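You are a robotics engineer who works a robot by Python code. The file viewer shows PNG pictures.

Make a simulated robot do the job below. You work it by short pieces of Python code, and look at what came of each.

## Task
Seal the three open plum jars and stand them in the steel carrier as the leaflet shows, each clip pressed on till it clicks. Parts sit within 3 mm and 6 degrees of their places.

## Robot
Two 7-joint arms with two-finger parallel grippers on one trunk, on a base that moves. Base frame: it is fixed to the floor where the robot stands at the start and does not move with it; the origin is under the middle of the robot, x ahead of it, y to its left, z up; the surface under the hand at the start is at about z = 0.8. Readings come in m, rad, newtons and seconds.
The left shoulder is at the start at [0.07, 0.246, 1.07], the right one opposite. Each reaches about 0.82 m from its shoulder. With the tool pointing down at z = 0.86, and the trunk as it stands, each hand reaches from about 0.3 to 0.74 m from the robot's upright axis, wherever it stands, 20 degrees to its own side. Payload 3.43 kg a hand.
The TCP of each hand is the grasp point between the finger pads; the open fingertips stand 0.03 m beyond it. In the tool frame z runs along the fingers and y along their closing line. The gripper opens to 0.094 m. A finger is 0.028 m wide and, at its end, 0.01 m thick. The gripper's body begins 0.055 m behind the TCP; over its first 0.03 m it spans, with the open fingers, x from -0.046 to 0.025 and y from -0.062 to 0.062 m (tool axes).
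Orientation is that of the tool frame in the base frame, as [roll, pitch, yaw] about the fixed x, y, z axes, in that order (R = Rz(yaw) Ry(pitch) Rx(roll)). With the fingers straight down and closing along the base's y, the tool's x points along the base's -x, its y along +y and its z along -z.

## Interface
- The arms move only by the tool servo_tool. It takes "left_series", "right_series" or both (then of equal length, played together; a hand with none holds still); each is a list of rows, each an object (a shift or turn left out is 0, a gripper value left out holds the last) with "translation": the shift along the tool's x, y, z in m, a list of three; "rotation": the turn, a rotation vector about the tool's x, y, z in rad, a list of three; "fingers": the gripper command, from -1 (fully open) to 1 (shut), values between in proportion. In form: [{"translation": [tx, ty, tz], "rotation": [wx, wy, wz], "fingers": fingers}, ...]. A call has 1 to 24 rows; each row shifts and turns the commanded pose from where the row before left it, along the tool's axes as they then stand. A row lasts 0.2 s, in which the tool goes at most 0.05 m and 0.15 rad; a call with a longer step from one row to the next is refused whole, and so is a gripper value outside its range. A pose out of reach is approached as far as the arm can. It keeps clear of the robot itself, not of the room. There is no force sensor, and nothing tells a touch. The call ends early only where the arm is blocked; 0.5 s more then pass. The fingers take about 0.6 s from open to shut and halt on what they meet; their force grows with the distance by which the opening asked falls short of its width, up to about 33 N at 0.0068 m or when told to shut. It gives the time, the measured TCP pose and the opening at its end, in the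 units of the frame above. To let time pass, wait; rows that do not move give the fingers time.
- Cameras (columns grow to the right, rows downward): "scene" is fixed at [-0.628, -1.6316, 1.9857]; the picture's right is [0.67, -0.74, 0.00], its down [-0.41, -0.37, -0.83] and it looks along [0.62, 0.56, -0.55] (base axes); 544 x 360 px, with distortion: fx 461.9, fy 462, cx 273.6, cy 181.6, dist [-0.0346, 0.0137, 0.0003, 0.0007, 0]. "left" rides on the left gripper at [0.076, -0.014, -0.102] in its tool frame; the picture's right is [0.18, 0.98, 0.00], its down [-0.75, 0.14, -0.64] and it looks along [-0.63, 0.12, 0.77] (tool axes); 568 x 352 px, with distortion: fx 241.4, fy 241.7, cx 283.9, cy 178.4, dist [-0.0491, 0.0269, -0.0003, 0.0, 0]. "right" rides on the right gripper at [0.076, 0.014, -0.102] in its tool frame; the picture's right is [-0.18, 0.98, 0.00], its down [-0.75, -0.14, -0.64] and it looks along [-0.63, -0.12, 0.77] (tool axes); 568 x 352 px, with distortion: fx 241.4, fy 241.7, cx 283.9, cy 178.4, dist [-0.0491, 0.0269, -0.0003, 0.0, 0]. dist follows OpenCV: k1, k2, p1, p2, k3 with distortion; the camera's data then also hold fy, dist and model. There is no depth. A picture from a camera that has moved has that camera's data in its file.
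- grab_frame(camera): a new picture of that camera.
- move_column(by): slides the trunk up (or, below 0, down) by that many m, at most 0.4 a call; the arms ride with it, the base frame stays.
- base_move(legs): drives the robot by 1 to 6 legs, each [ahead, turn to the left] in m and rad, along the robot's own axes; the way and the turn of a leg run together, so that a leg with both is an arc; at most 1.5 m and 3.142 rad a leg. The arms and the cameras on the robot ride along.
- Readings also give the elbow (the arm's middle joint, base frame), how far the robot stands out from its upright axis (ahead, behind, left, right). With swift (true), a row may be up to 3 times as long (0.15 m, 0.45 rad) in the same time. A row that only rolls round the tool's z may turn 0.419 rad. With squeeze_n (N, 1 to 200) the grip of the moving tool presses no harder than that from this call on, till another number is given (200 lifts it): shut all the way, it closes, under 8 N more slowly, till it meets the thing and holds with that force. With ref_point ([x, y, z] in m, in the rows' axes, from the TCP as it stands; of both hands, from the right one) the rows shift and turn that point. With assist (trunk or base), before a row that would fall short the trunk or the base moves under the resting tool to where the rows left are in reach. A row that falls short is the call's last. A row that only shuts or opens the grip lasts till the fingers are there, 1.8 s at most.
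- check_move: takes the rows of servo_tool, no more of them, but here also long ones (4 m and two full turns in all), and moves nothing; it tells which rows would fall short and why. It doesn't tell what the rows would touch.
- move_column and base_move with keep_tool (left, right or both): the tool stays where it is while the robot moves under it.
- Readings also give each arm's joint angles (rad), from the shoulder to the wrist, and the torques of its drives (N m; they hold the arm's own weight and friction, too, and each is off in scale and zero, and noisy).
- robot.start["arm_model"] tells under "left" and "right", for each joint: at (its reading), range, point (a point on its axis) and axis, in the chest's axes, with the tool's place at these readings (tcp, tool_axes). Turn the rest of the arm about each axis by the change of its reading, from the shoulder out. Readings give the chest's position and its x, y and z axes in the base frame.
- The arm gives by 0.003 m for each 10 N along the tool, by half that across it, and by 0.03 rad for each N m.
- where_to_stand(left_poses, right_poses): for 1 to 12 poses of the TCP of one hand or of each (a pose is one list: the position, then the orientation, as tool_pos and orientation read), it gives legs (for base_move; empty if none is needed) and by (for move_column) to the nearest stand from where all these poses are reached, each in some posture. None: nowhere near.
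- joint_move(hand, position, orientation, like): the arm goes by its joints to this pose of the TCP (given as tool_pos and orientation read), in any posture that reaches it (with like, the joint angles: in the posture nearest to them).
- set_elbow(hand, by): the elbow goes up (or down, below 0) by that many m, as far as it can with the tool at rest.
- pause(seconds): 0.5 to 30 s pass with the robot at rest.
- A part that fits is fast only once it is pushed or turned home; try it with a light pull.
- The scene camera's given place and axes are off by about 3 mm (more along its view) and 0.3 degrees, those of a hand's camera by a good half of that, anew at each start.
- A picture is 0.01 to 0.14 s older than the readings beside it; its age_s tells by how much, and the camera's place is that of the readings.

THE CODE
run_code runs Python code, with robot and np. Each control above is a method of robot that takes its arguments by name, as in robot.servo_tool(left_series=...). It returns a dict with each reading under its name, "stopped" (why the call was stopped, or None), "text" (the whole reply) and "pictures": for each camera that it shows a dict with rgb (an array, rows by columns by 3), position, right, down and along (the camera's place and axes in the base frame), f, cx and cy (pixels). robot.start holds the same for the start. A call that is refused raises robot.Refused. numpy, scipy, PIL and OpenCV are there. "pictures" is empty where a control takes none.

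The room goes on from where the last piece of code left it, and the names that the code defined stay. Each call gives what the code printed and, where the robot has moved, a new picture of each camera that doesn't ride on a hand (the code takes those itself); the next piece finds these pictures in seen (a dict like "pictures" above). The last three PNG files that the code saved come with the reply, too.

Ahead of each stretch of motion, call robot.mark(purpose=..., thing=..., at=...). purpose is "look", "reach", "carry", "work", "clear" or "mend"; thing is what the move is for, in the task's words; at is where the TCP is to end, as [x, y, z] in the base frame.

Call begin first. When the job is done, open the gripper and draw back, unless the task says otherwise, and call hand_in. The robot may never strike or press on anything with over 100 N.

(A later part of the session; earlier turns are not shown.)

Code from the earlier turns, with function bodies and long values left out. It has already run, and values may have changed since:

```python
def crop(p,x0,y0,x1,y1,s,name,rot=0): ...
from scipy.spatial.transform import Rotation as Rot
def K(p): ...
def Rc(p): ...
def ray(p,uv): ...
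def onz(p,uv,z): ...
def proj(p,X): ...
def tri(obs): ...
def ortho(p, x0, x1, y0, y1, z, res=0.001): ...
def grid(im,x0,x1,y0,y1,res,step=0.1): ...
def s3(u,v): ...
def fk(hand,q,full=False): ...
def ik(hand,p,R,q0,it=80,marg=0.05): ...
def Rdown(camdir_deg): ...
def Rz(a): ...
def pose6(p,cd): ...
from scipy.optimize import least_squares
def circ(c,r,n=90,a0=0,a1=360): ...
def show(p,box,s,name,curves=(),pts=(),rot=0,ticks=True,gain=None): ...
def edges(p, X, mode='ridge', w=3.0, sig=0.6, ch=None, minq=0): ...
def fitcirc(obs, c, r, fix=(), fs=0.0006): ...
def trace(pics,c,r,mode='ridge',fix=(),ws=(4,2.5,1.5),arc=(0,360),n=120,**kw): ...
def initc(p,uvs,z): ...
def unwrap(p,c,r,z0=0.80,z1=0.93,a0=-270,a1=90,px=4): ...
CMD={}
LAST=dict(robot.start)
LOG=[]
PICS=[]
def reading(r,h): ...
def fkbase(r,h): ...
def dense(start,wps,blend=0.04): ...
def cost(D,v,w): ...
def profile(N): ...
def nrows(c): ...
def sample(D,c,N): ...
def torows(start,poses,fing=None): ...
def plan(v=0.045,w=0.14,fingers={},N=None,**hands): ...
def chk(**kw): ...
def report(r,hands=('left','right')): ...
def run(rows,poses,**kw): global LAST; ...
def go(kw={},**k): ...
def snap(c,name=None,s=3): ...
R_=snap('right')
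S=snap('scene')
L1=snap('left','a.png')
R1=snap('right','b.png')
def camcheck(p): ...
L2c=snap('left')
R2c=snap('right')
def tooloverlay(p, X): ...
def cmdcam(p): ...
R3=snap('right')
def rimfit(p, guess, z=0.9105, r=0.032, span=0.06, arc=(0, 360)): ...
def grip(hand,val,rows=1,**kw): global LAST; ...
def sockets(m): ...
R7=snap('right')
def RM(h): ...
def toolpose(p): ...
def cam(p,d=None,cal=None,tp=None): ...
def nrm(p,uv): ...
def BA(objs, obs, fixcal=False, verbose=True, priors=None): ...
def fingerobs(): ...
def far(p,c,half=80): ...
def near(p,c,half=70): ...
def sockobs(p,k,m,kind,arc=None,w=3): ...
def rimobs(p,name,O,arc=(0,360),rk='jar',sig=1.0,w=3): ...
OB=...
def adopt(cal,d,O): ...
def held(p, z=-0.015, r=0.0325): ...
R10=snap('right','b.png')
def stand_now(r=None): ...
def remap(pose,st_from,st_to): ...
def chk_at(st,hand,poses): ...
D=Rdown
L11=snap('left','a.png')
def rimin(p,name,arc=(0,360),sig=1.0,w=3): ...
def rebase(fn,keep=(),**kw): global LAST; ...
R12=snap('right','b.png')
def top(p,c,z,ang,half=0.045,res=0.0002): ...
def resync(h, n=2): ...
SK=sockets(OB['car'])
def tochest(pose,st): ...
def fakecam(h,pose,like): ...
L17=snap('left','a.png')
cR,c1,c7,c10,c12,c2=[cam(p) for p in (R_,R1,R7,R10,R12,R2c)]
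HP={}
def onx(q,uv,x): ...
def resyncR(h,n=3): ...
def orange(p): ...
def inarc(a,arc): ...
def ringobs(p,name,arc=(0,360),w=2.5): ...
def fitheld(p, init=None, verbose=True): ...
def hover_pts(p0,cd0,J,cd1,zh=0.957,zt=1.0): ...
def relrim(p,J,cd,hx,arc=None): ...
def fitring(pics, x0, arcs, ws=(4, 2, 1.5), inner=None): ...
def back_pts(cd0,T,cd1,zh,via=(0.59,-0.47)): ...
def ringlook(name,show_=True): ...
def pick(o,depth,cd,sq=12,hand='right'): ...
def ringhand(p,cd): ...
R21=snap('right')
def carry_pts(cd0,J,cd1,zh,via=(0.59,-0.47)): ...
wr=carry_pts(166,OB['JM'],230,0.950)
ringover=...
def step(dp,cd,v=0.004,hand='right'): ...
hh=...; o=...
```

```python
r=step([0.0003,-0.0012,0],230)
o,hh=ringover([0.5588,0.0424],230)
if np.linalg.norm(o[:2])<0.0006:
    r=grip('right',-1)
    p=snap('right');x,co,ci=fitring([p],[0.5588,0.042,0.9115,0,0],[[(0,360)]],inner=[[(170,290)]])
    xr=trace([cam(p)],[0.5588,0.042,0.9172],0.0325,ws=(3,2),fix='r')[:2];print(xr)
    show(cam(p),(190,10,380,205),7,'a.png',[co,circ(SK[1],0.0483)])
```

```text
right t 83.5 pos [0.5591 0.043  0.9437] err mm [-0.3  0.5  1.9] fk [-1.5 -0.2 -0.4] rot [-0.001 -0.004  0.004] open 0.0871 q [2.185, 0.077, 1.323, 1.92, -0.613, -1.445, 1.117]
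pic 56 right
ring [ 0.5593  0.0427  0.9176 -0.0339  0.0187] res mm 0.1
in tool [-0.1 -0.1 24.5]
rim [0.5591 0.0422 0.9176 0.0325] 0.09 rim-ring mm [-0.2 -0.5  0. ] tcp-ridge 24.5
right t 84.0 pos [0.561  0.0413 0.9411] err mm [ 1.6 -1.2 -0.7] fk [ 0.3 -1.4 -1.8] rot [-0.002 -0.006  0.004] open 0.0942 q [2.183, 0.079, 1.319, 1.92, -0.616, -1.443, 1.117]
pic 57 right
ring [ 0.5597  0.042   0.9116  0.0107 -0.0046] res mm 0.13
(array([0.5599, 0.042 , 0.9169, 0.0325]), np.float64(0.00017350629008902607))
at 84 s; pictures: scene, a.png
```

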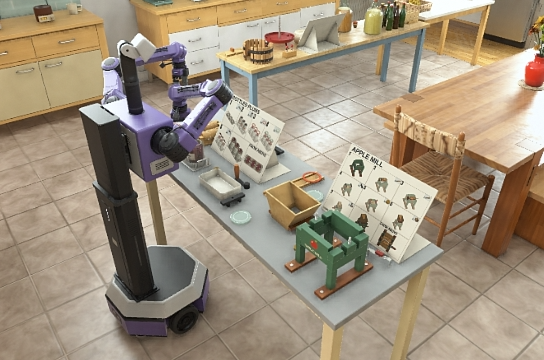

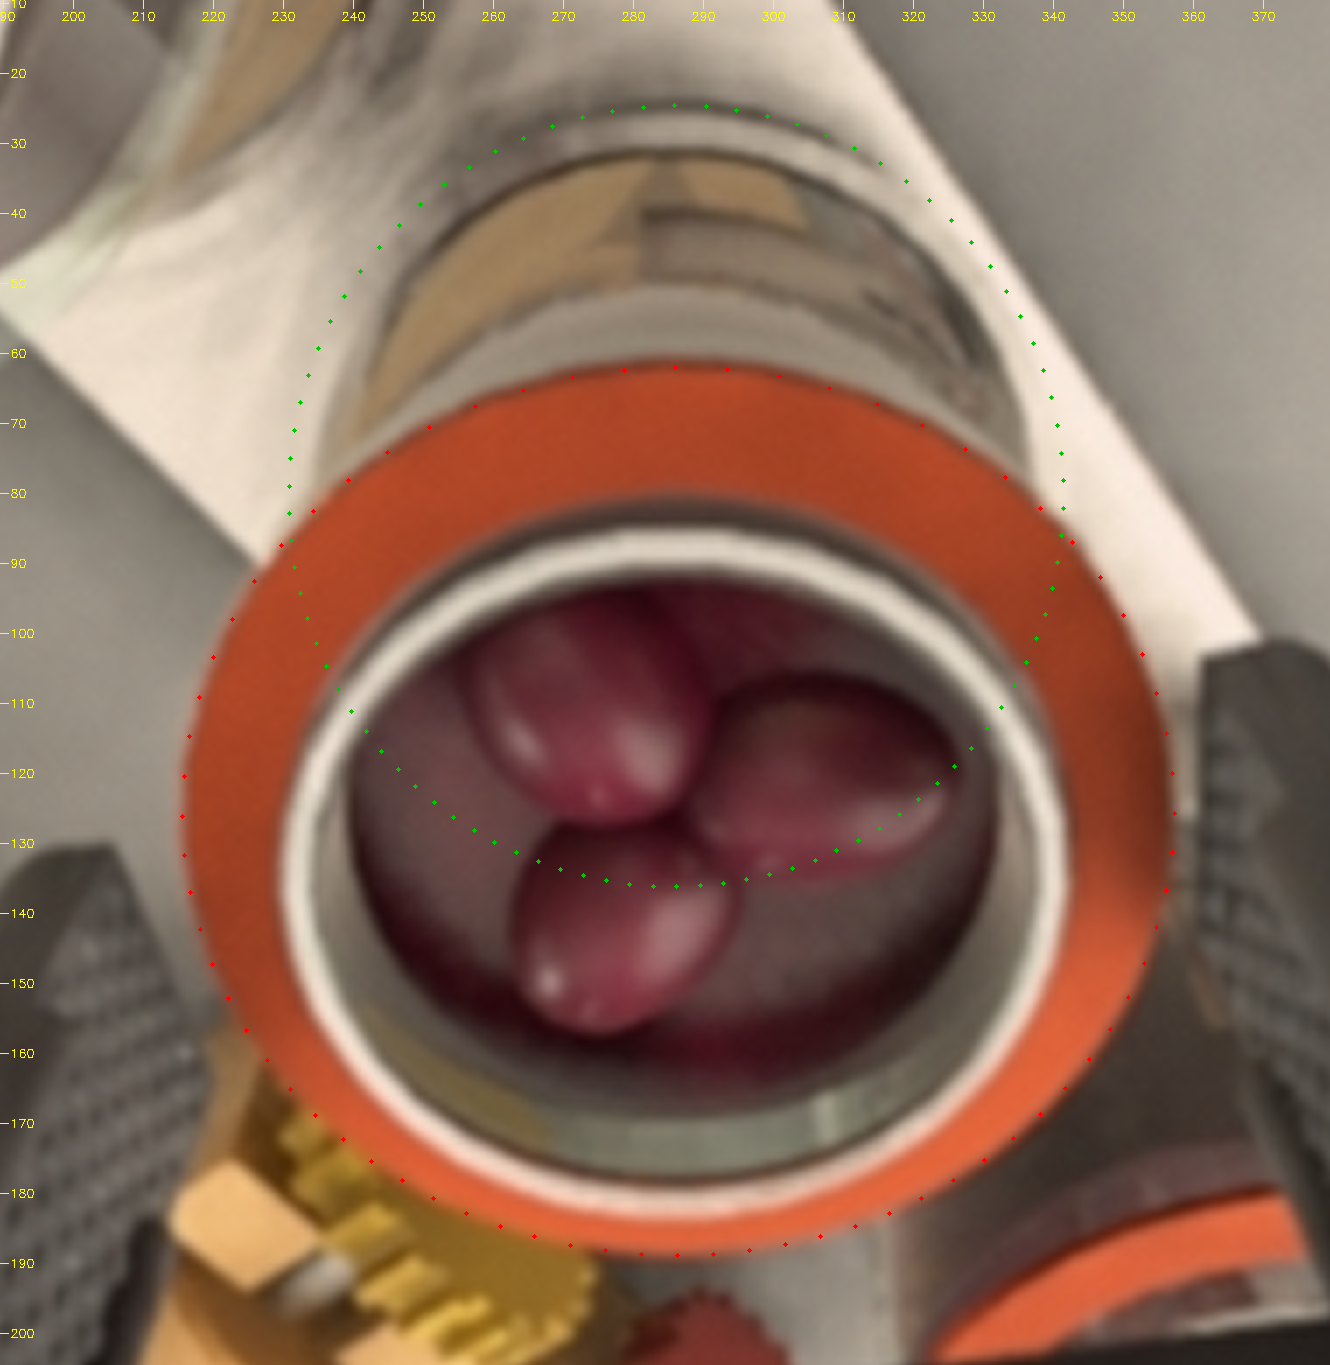

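```python
OB['JM']=np.array([0.5589,0.042])
wr=back_pts(230,OB['r3'],166,0.866,via=(0.62,-0.50))
chk(right=wr+[([*OB['r3'],0.838],D(166))],v=0.05,w=0.15)
robot.mark(purpose='reach',thing='third rubber ring',at=[*OB['r3'],0.839])
r=go(right=wr,v=0.045)
o=ringlook('r3')
```

```text
20 rows: every row is in reach
right t 88.8 pos [ 0.8108 -0.5719  0.8655] err mm [ 1.5 -1.5 -0.5] fk [ 1.1 -1.4 -0.1] rot [-0.002 -0.001  0.006] open 0.0942 q [1.833, 0.782, 0.862, 0.754, -0.567, -1.635, 0.494]
pic 58 right
ring [ 0.8097 -0.5703  0.8137 -0.0034 -0.0036] res mm 0.12
tool [ 0.8105 -0.5715  0.8656] offset mm [ -0.8   1.1 -51.9] [0.4937, -0.4715, 1.1081]
at 89 s; pictures: scene, a.png
```

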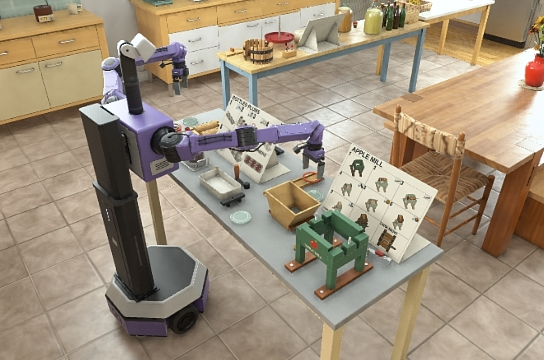

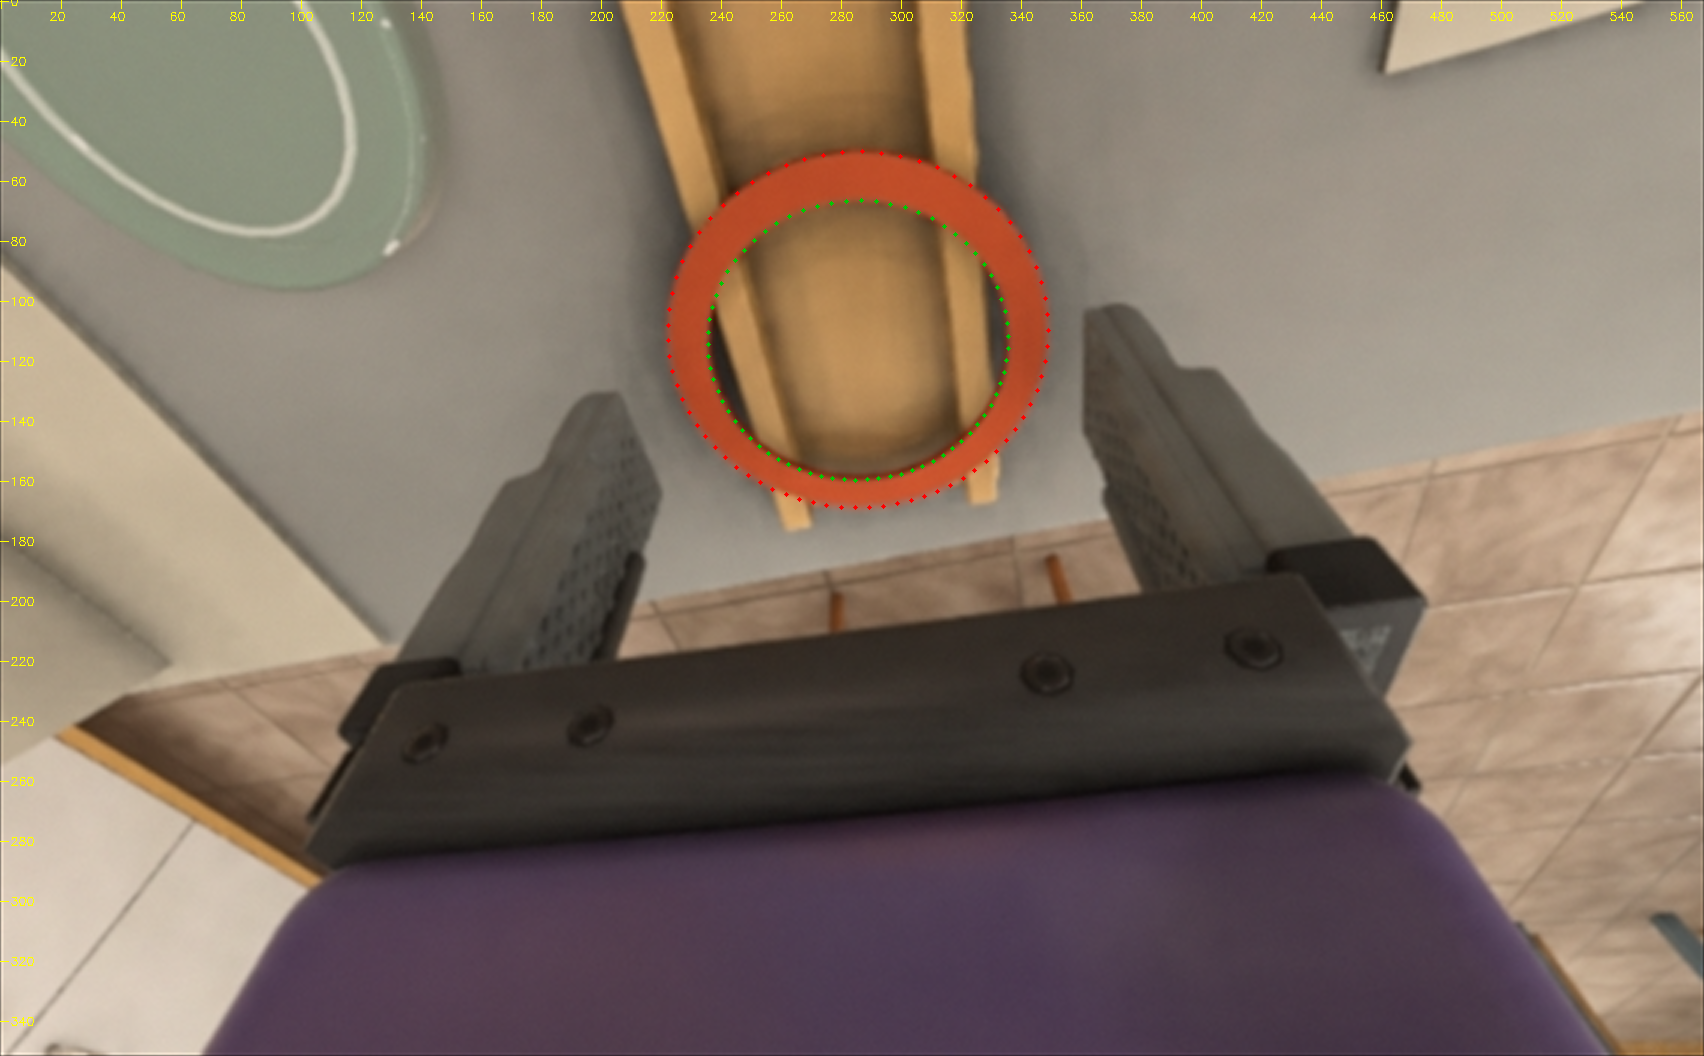

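```python
pick(o,0.0257,166)
R22=snap('right');ringhand(R22,166)
resyncR('right',8);resync('right',3)
wr=carry_pts(166,OB['JR'],215,0.950,via=(0.62,-0.50))
chk(right=wr+[([*OB['JR'],0.94],D(215))],v=0.05,w=0.15)
if LAST['right_opening']>0.08:
    robot.mark(purpose='carry',thing='third rubber ring',at=[*OB['JR'],0.941])
    r=go(right=wr,v=0.045)
    o,hh=ringover(OB['JR'],215)
```

```text
right t 89.9 pos [ 0.8092 -0.5697  0.8402] err mm [ 0.6 -0.5  0.4] fk [ 1.2 -0.5  0. ] rot [-0.002 -0.001  0.006] open 0.0942 q [1.789, 0.778, 0.852, 0.757, -0.578, -1.569, 0.466]
right t 91.3 pos [ 0.8101 -0.5698  0.8399] err mm [ 1.5 -0.6  0.1] fk [ 1.3 -1.3 -0.2] rot [-0.003  0.001  0.002] open 0.087 q [1.768, 0.787, 0.904, 0.752, -0.613, -1.585, 0.482]
pic 59 right
ring [ 0.8095 -0.57    0.8146 -0.0153  0.0041] res mm 0.1
in tool [ 0.1 -0.1 25. ]
resyncR [-0.0015 -0.0018  0.0036]
resync [ 1.2 -1.  -0. ]
18 rows: every row is in reach
right t 95.6 pos [ 0.5419 -0.0644  0.951 ] err mm [1.1 2.1 1. ] fk [1.  0.1 1.1] rot [-0.005 -0.001 -0.003] open 0.087 q [2.321, 0.447, 1.223, 2.253, -0.607, -1.417, 1.288]
pic 60 right
ring [ 0.5418 -0.0655  0.9256 -0.0095 -0.0137] res mm 0.18
in tool [ 0.2  0.  25.2]
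rim [ 0.5424 -0.0649  0.9158  0.0325] 0.09 rim-ring mm [ 0.5  0.6 -9.8] tcp-ridge 35.0
at 96 s; pictures: scene, a.png
```

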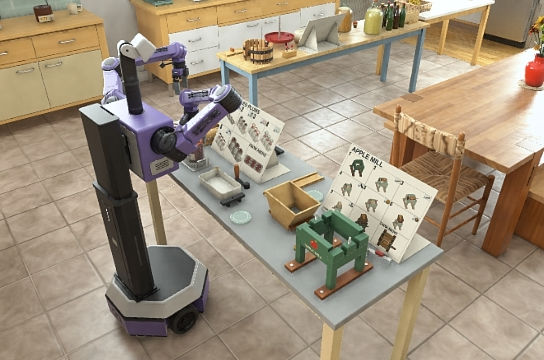

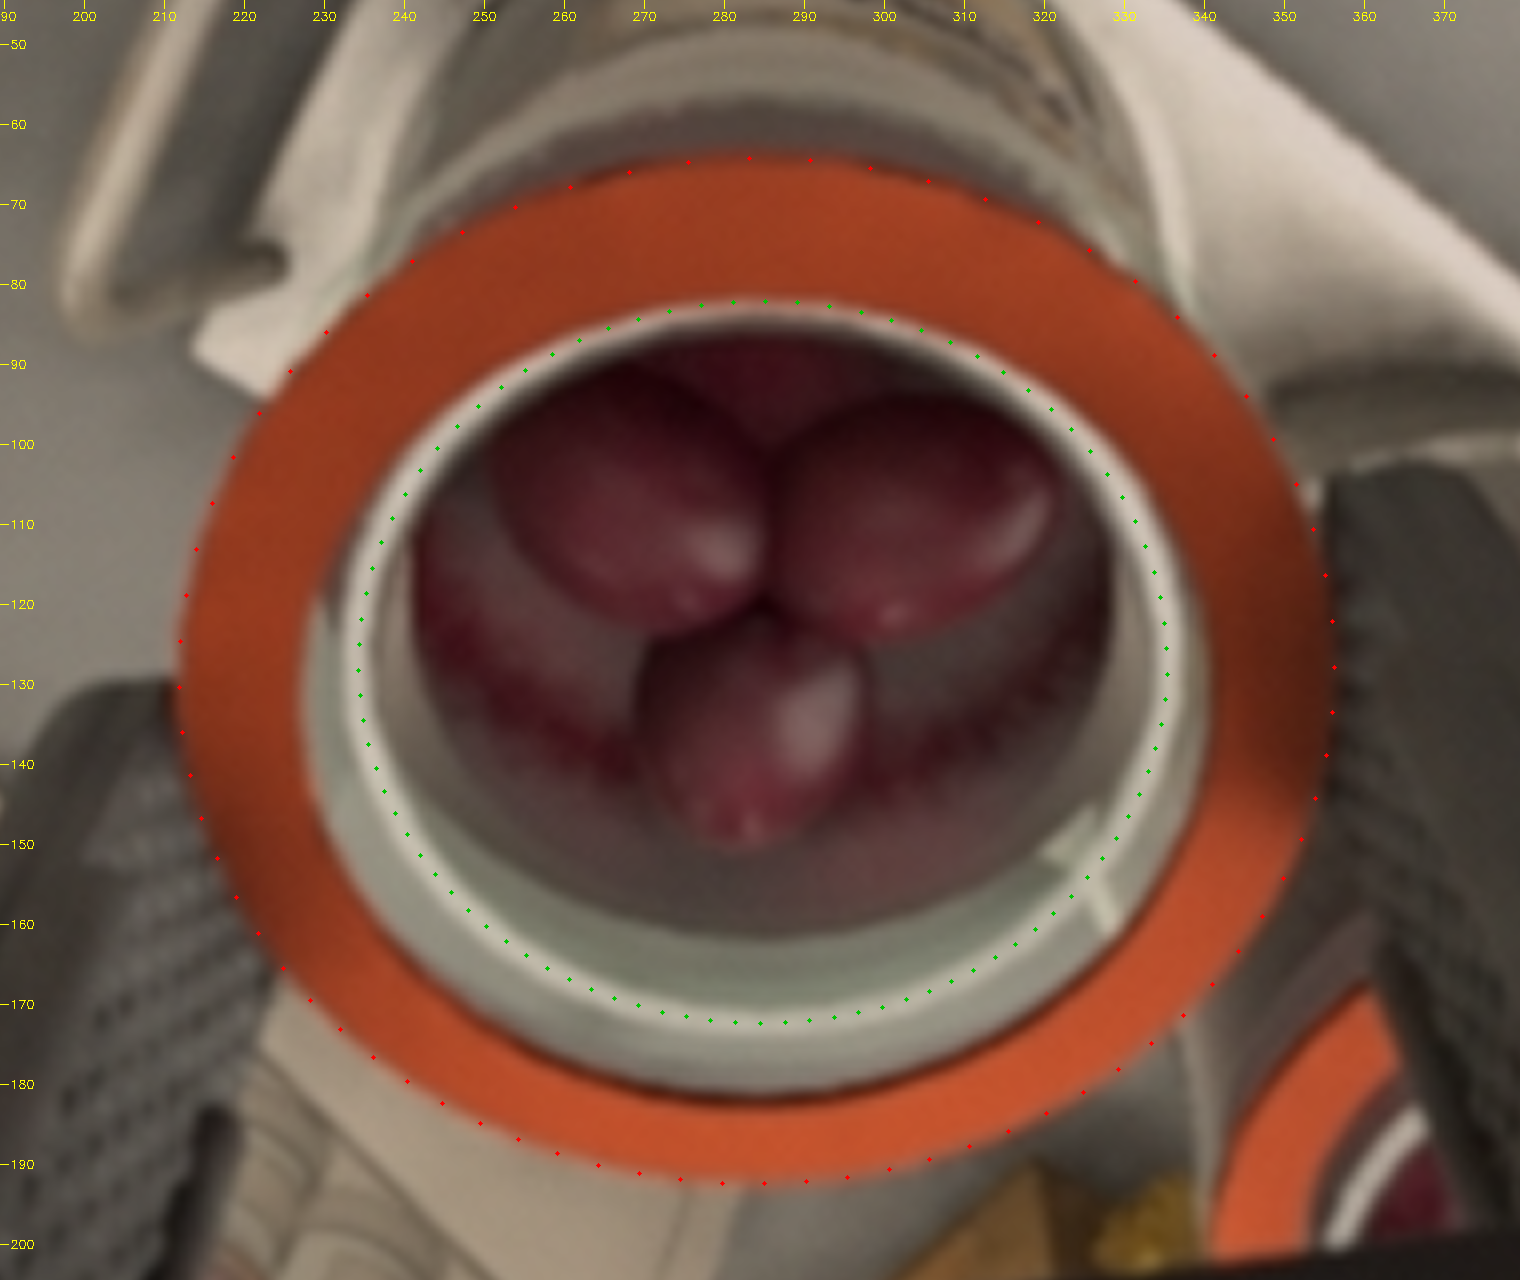

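```python
r=step([0,0.0002,0.0300-hh+0.0005],215)
o,hh=ringover([0.542,-0.0652],215)
if np.linalg.norm(o[:2])<0.0015:
    p0=CMD['right'][0];k=1.3 if np.linalg.norm(o[:2])>0.0003 else 0
    r=go(right=[(p0+[k*o[0],k*o[1],-0.0006],D(215),0.0004),(p0+[k*o[0],k*o[1],0.0244-hh],D(215))],v=0.003)
    o,hh=ringover([0.542,-0.0652],215)
    if np.linalg.norm(o[:2])<0.0007:
        r=grip('right',-1)
        p=snap('right');x,co,ci=fitring([p],[0.542,-0.0652,0.9115,0,0],[[(0,360)]],inner=[[(155,275)]])
        xr=trace([cam(p)],[0.542,-0.0652,0.9172],0.0325,ws=(3,2),fix='r')[:2];print(xr)
        show(cam(p),(190,10,380,205),7,'a.png',[co,circ(SK[2],0.0483)])
```

```text
right t 96.4 pos [ 0.5428 -0.0653  0.9463] err mm [2.  1.  0.8] fk [1.1 0.1 1. ] rot [ 0.    -0.001 -0.001] open 0.087 q [2.314, 0.443, 1.216, 2.257, -0.625, -1.403, 1.288]
pic 61 right
ring [ 0.5429 -0.0658  0.9214 -0.0078 -0.0141] res mm 0.15
in tool [ 0.2  0.  25.2]
rim [ 0.5427 -0.0656  0.9166  0.0325] 0.09 rim-ring mm [-0.1  0.2 -4.9] tcp-ridge 30.0
right t 97.5 pos [ 0.541  -0.0653  0.9422] err mm [0.2 1.  2.3] fk [0.1 0.6 2. ] rot [ 0.001 -0.003 -0.001] open 0.087 q [2.288, 0.445, 1.222, 2.264, -0.653, -1.403, 1.306]
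pic 62 right
ring [ 0.5408 -0.0655  0.917  -0.0166 -0.0016] res mm 0.11
in tool [-0.   0.  24.7]
rim [ 0.5407 -0.066   0.9173  0.0325] 0.08 rim-ring mm [-0.1 -0.5  0.4] tcp-ridge 24.3
right t 98.0 pos [ 0.5407 -0.0655  0.9422] err mm [-0.1  0.8  2.3] fk [-0.3 -0.3  0.4] rot [-0.003  0.004 -0.002] open 0.0939 q [2.288, 0.44, 1.218, 2.262, -0.648, -1.407, 1.304]
pic 63 right
ring [ 0.5411 -0.0655  0.9116  0.0001 -0.0108] res mm 0.15
(array([ 0.5416, -0.0656,  0.9172,  0.0325]), np.float64(0.00016770247867748875))
at 98 s; pictures: scene, a.png
```

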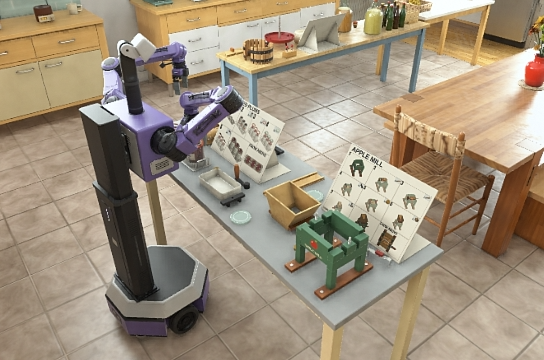

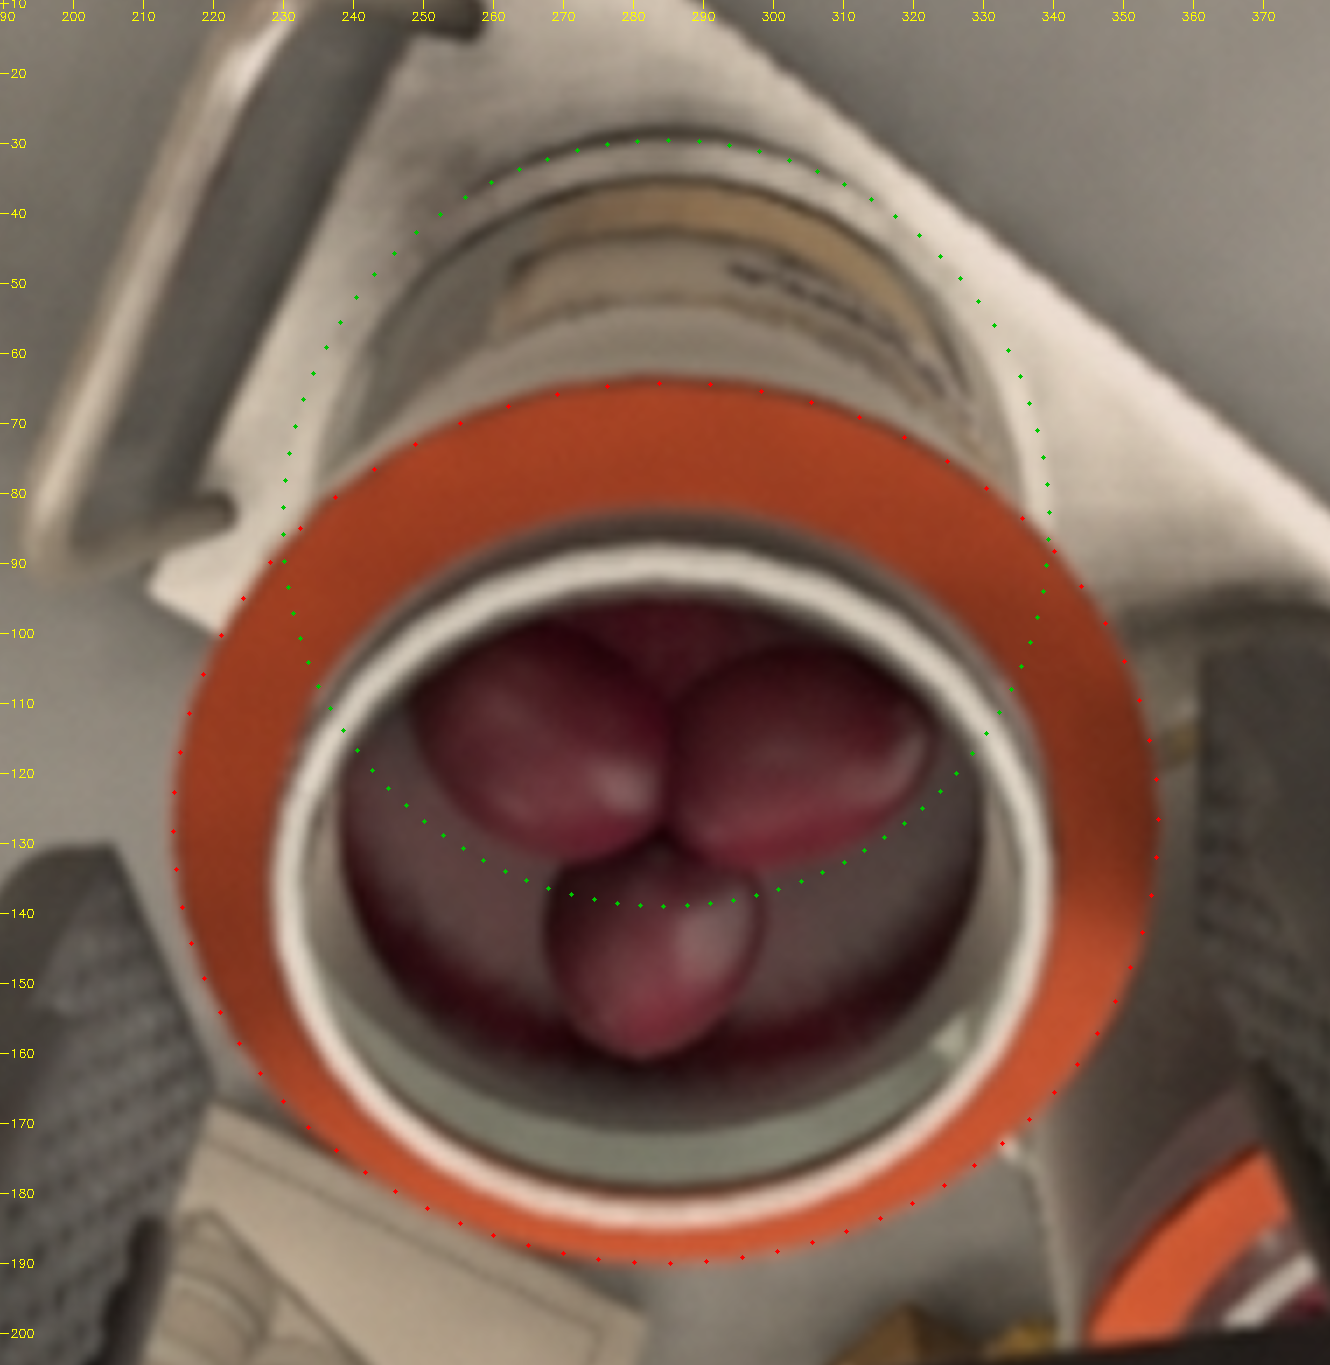

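```python
OB['JR']=np.array([0.5415,-0.0656])
P51,P58=PICS[51],PICS[58]
c,r_=initc(cam(R12),[(136.5,141),(150,132.5),(170.5,151),(158,160)],0.814);OB['l2']=c[:2];print(c,r_)
def lidobs(p,name,arc=(0,360),w=3):
    q=cam(p);g=lambda O:np.r_[O[name][:2],O['lidw']];x=g(OB)
    return ('c',p,g,edges(q,circ(x[:3],x[3],60,*arc),'ridge',w,sig=0.7,ch=[1,0,0],minq=3)[0],0.3)
oo=[lidobs(R12,'l2'),lidobs(P51,'l2',(100,300)),lidobs(P58,'l2',(-70,100)),lidobs(L17,'l3'),lidobs(L11,'l3'),lidobs(L1,'l3'),lidobs(L2c,'l3'),lidobs(R_,'l1'),lidobs(R10,'l1'),lidobs(R7,'l1'),lidobs(R1,'l1'),lidobs(R2c,'l1'),lidobs(R3,'l1')]
cal,d,O=BA({k:OB[k] for k in ['lidw','l1','l2','l3']},oo,fixcal=True);OB.update(O)
def lidcs(c,dz=0): return [circ([*c,OB['lidw'][0]+dz],OB['lidw'][1],40),circ([*c,0.812+dz],0.043,40),circ([*c,0.80+dz],0.043,40)]
show(cam(L11),(420,20,520,110),14,'a.png',lidcs(OB['l3']))
show(cam(P58),(0,0,170,110),9,'b.png',lidcs(OB['l2']),gain=(70,190))
show(cam(R3),(375,0,535,115),10,'c.png',lidcs(OB['l1']),gain=(90,210))
```

```text
[ 0.702  -0.6601  0.814 ] 0.029698874794693443
cost 15.599393577374475 cal {'left': array([ 0.3, -0.6,  0.6, -3. , -0.1,  1.1]), 'right': array([ 0.2,  0. , -1.2,  0.8, -1.3, -0.7])}
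lidw [0.8099 0.0298] +- [0.5 0.1]
l1 [ 0.3851 -0.5334] +- [0.3 0.3]
l2 [ 0.7038 -0.664 ] +- [0.4 0.6]
l3 [0.8051 0.3056] +- [0.5 0.4]
res [(32, 'c', 0.1), (51, 'c', 0.12), (58, 'c', 0.07), (37, 'c', 0.12), (30, 'c', 0.07), (3, 'c', 0.14), (9, 'c', 0.14), (1, 'c', 0.07), (26, 'c', 0.06), (21, 'c', 0.07), (4, 'c', 0.08), (11, 'c', 0.05), (13, 'c', 0.05)]
at 98 s; pictures: a.png, b.png, c.png
```

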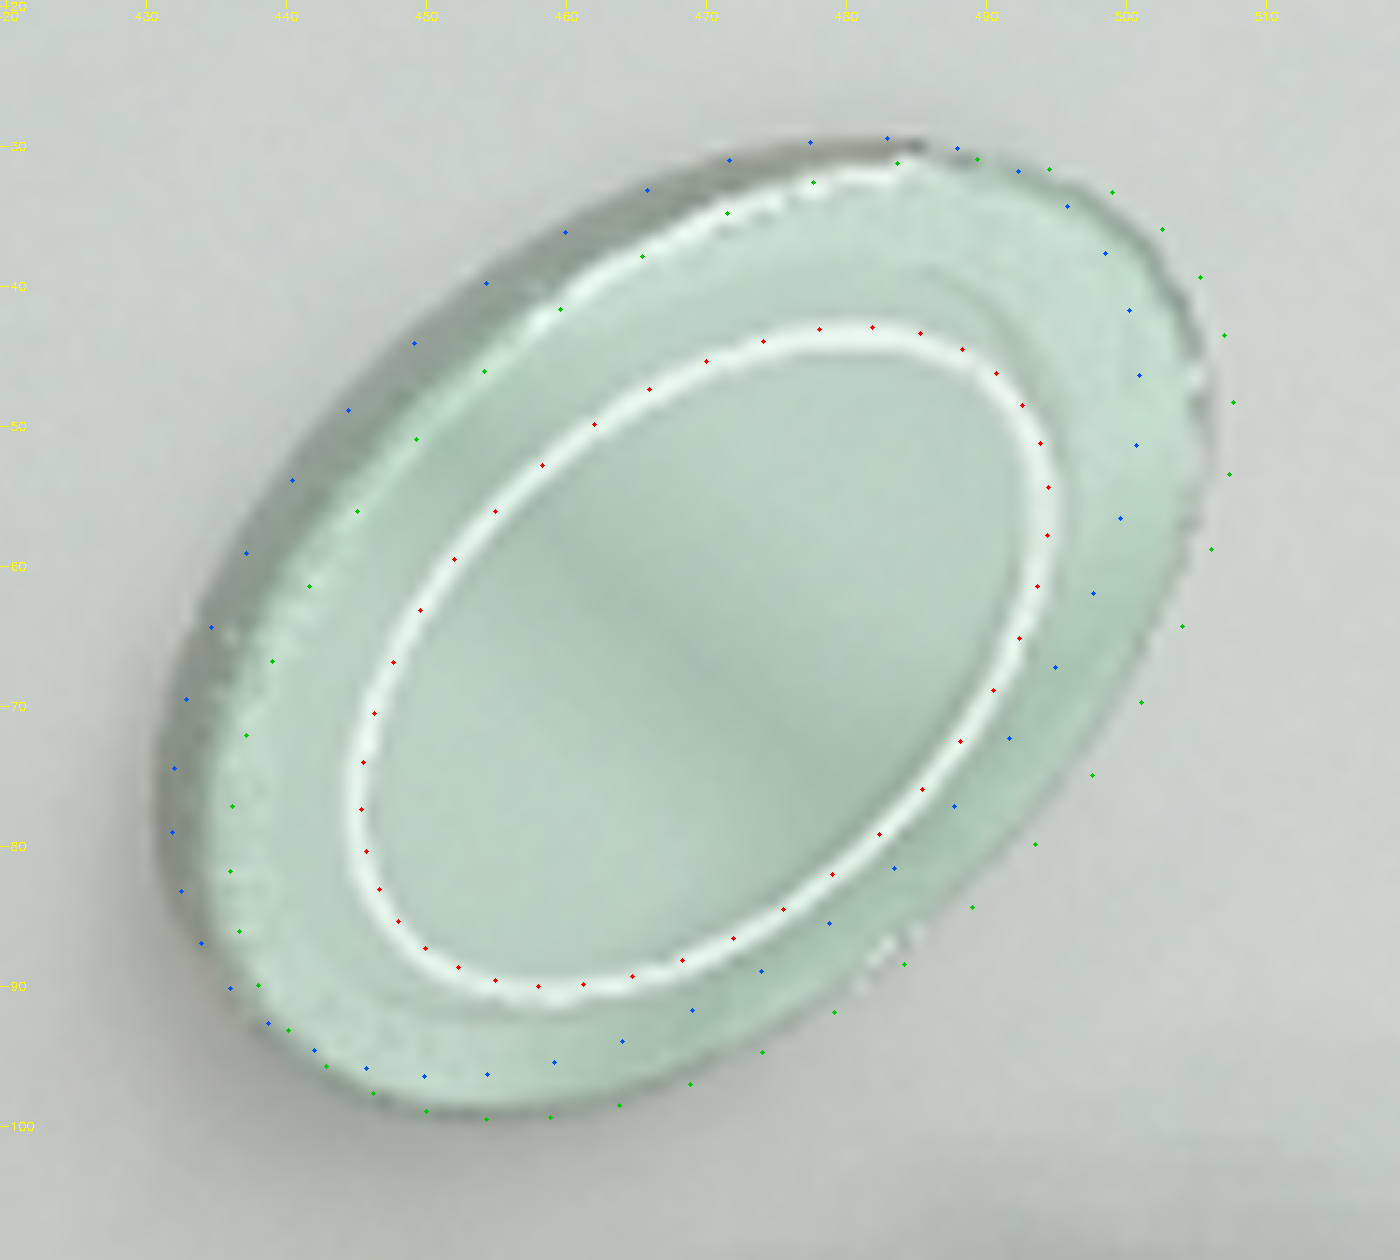

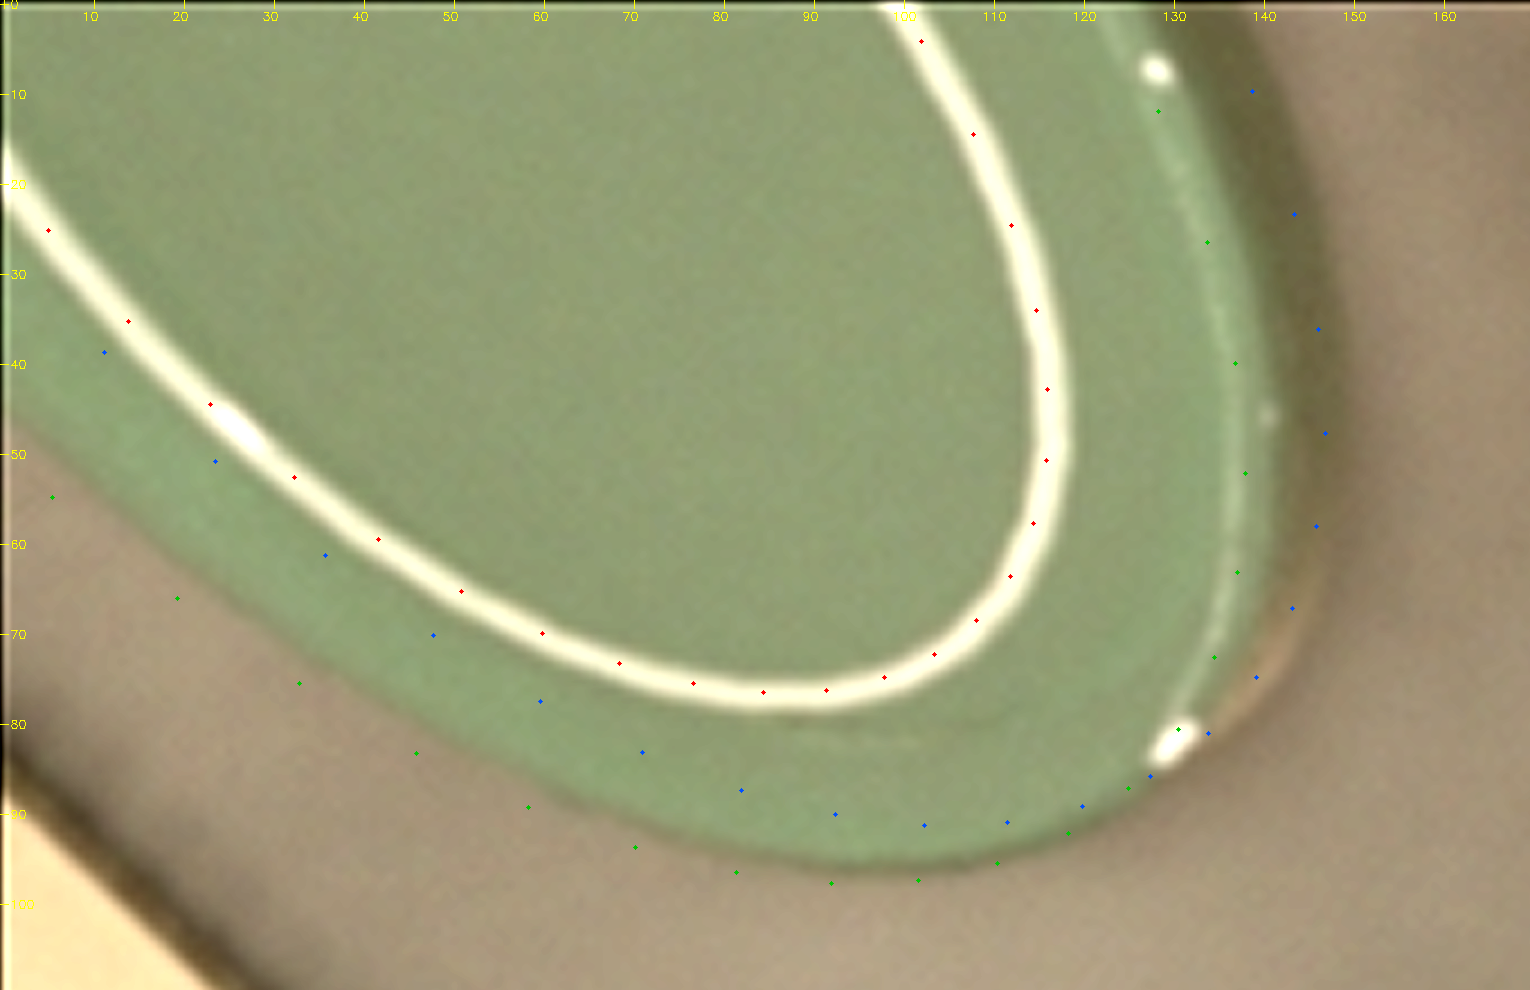

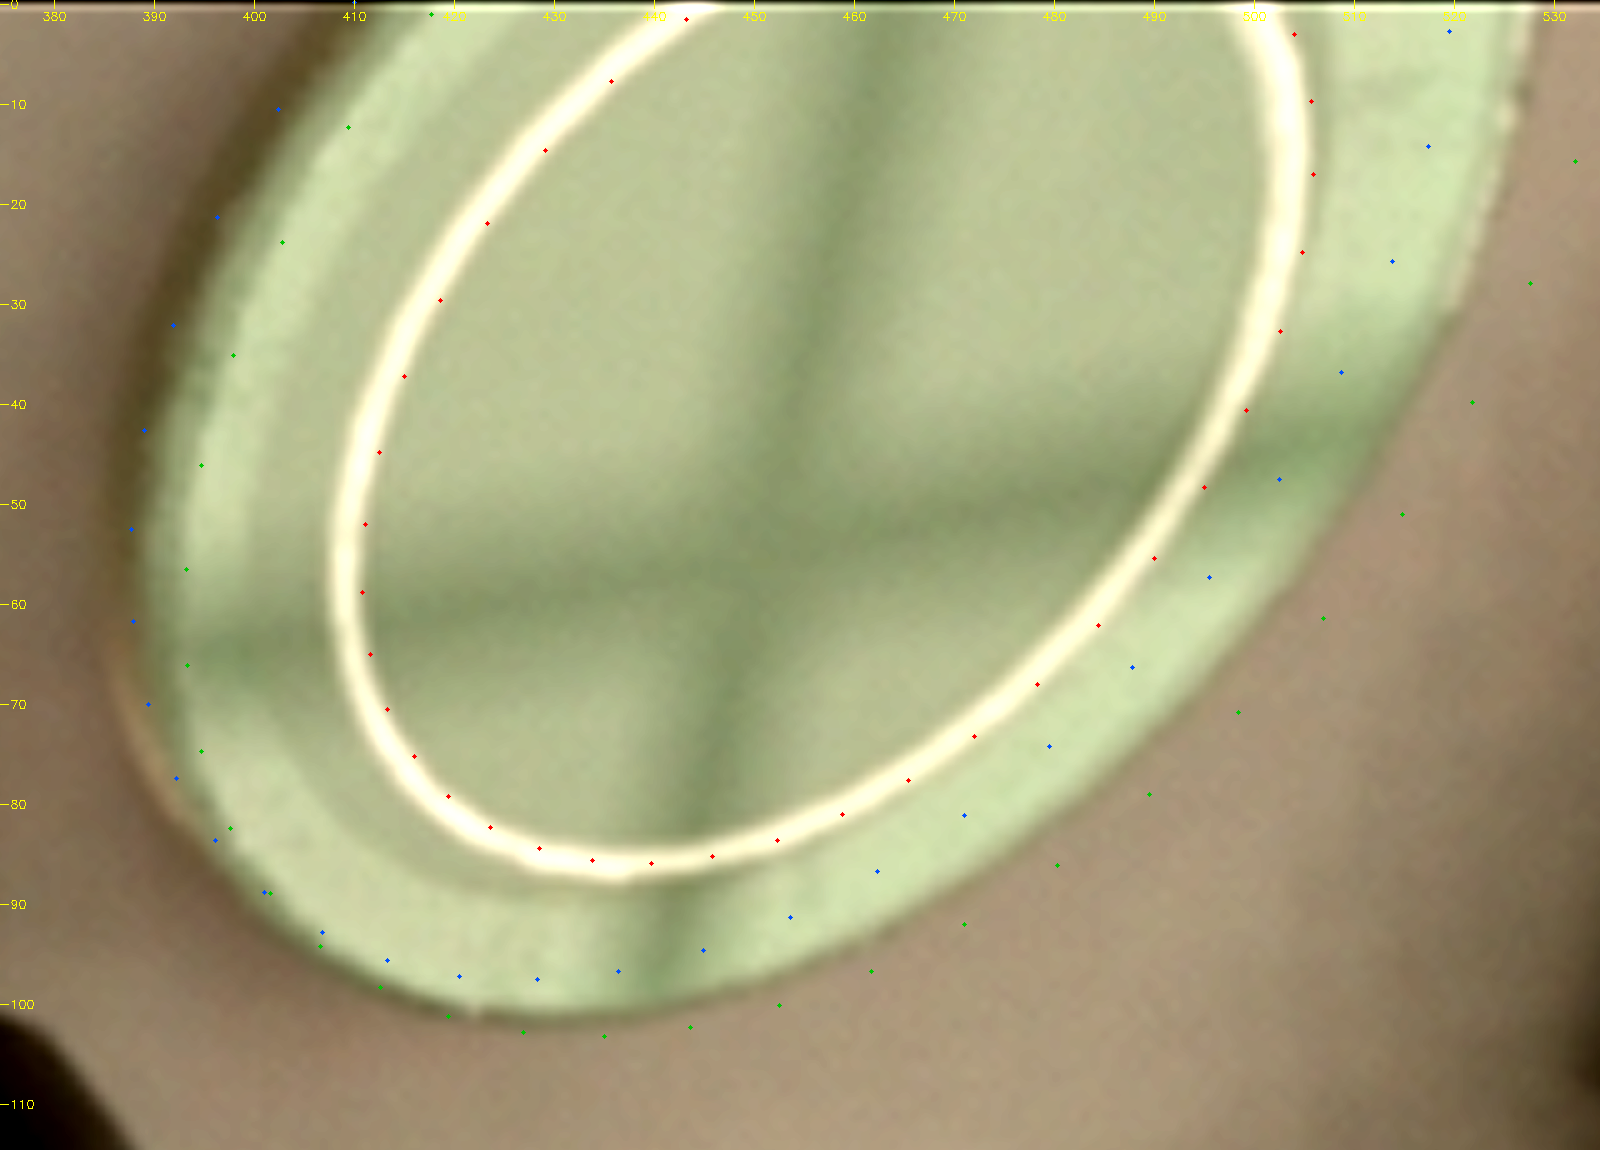

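```python
c51,c58=cam(P51),cam(P58)
print('appleBL',tri([(c51,(52,146.5)),(c12,(109,142))]))
# scene camera: correct its pose with points known from the hand cameras
W=np.array([HP['nearL'][0],HP['farL'][0],HP['nearR'][0],HP['leafBR'][0],HP['leafBL'][0],[*OB['l1'],0.81],[*OB['l3'],0.81],[*OB['C'],0.9103],[*OB['A0'],0.9103],[*OB['r3'],0.8137],HP['crank'][0],OB['nr']])
U=np.array([(220+314/7-.43,140+362/7-.43),(220+492/7-.43,140+287/7-.43),(220+528/7-.43,140+530/7-.43),(220+277/7-.43,140+303/7-.43),(210.5,147),(220+143/7-.43,140+537/7-.43),(190,120.7),(220+304/7-.43,140+482/7-.43),(167.7,112.3),(220+647/7-.43,140+255/7-.43),(236,163.8),(193.5,170.8)])
def scam(x,p=S):
    q=dict(p);M=Rot.from_rotvec(x[3:]).as_matrix()@Rc(S);q.update(position=S['position']+x[:3],right=M[:,0],down=M[:,1],along=M[:,2]);return q
o=least_squares(lambda x:np.r_[(proj(scam(x),W)-U).ravel()/0.5,x[:3]/0.005,x[3:]/0.006],np.zeros(6),loss='soft_l1',x_scale=0.001);SX=o.x;print(SX,np.round(proj(scam(SX),W)-U,1).T)
Sc=scam(SX)
def s7(u,v):return (220+u/7-.43,140+v/7-.43)
def s8(u,v):return (140+u/8-.44,80+v/8-.44)
print('plum TL',tri([(Sc,s8(741,108)),(cR,s3(1603,909)),(c7,(260,-100))][:2]))
for z in [1.04,1.05,1.06]:print(z,'plum TL,TR',onz(Sc,[s8(741,108),s8(1160,347)],z),'apple TL,TR',onz(Sc,[s7(920,22),s7(1526,354)],z))
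print('apple BR',onz(Sc,s7(1256,866),0.802),'apple TL via R12',tri([(Sc,s7(920,22)),(c1,(55,348))]))
print('mill tops',[tri([(Sc,s7(*a)),(c1,b)]) for a,b in [((792,487),(81,222))]])
for z in [0.93,0.95,0.97]:print(z,onz(Sc,[s7(792,487),s7(1040,665),s7(533,612),s7(792,812)],z))
print('mill feet',onz(Sc,[s7(1075,885),s7(712,1105),s7(452,878),s7(850,715)],0.812))
print('clips',onz(Sc,s7(1115,788),0.835),tri([(Sc,s7(1115,788)),(c7,(2,295))]),tri([(cR,s3(207,534)),(c10,(59,219))]))
show(c12,(0,120,60,175),20,'a.png');show(c7,(0,270,50,315),20,'b.png');show(c10,(0,195,80,240),20,'c.png')
```

```text
appleBL (array([ 0.6613, -0.7469,  0.7932]), [array([0.3, 0.7]), array([-0.1, -0.3])])
[ 0.0002 -0.0019 -0.0013 -0.0039  0.0038 -0.0005] [[-0.2 -0.1  0.4 -0.9  0.1  0.6 -0.  -0.   0.1  0.   0.1 -0.3]
 [-1.6 -0.7  0.   0.4  0.1 -0.3 -0.5  0.9  0.2  0.4  1.  -0.2]]
plum TL (array([ 0.828 , -0.0352,  1.0656]), [array([-0.1, -0.1]), array([-0.5, -0.3])])
1.04 plum TL,TR [[ 0.8678  0.008   1.04  ]
 [ 0.7932 -0.4125  1.04  ]] apple TL,TR [[ 0.8427 -0.7378  1.04  ]
 [ 0.7629 -1.1637  1.04  ]]
1.05 plum TL,TR [[ 0.8519 -0.0094  1.05  ]
 [ 0.7782 -0.4254  1.05  ]] apple TL,TR [[ 0.8272 -0.7473  1.05  ]
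 [ 0.7481 -1.1687  1.05  ]]
1.06 plum TL,TR [[ 0.8361 -0.0268  1.06  ]
 [ 0.7631 -0.4383  1.06  ]] apple TL,TR [[ 0.8116 -0.7568  1.06  ]
 [ 0.7334 -1.1737  1.06  ]]
apple BR [ 0.5841 -1.1507  0.802 ] apple TL via R12 (array([ 0.5727, -0.8945,  1.1651]), [array([-3.2, 11.4]), array([-7. , 46.1])])
mill tops [(array([ 0.4866, -0.9114,  0.9867]), [array([ 0.7, -1.1]), array([-0.2, -3.1])])]
0.93 [[ 0.5427 -0.8723  0.93  ]
 [ 0.5074 -1.0507  0.93  ]
 [ 0.3692 -0.8366  0.93  ]
 [ 0.3382 -1.0218  0.93  ]]
0.95 [[ 0.5205 -0.8867  0.95  ]
 [ 0.4858 -1.0618  0.95  ]
 [ 0.3503 -0.8517  0.95  ]
 [ 0.3198 -1.0334  0.95  ]]
0.97 [[ 0.4983 -0.9012  0.97  ]
 [ 0.4643 -1.0728  0.97  ]
 [ 0.3314 -0.8668  0.97  ]
 [ 0.3015 -1.045   0.97  ]]
mill feet [[ 0.4995 -1.0928  0.812 ]
 [ 0.2578 -1.0444  0.812 ]
 [ 0.2897 -0.8533  0.812 ]
 [ 0.5294 -0.9314  0.812 ]]
clips [ 0.5523 -1.0806  0.835 ] (array([ 0.552 , -1.0806,  0.8349]), [array([-0. ,  0.1]), array([0. , 0.1])]) (array([ 0.5657, -0.8726,  0.8621]), [array([-0. , -0.1]), array([0. , 0.1])])
at 98 s; pictures: a.png, b.png, c.png
```

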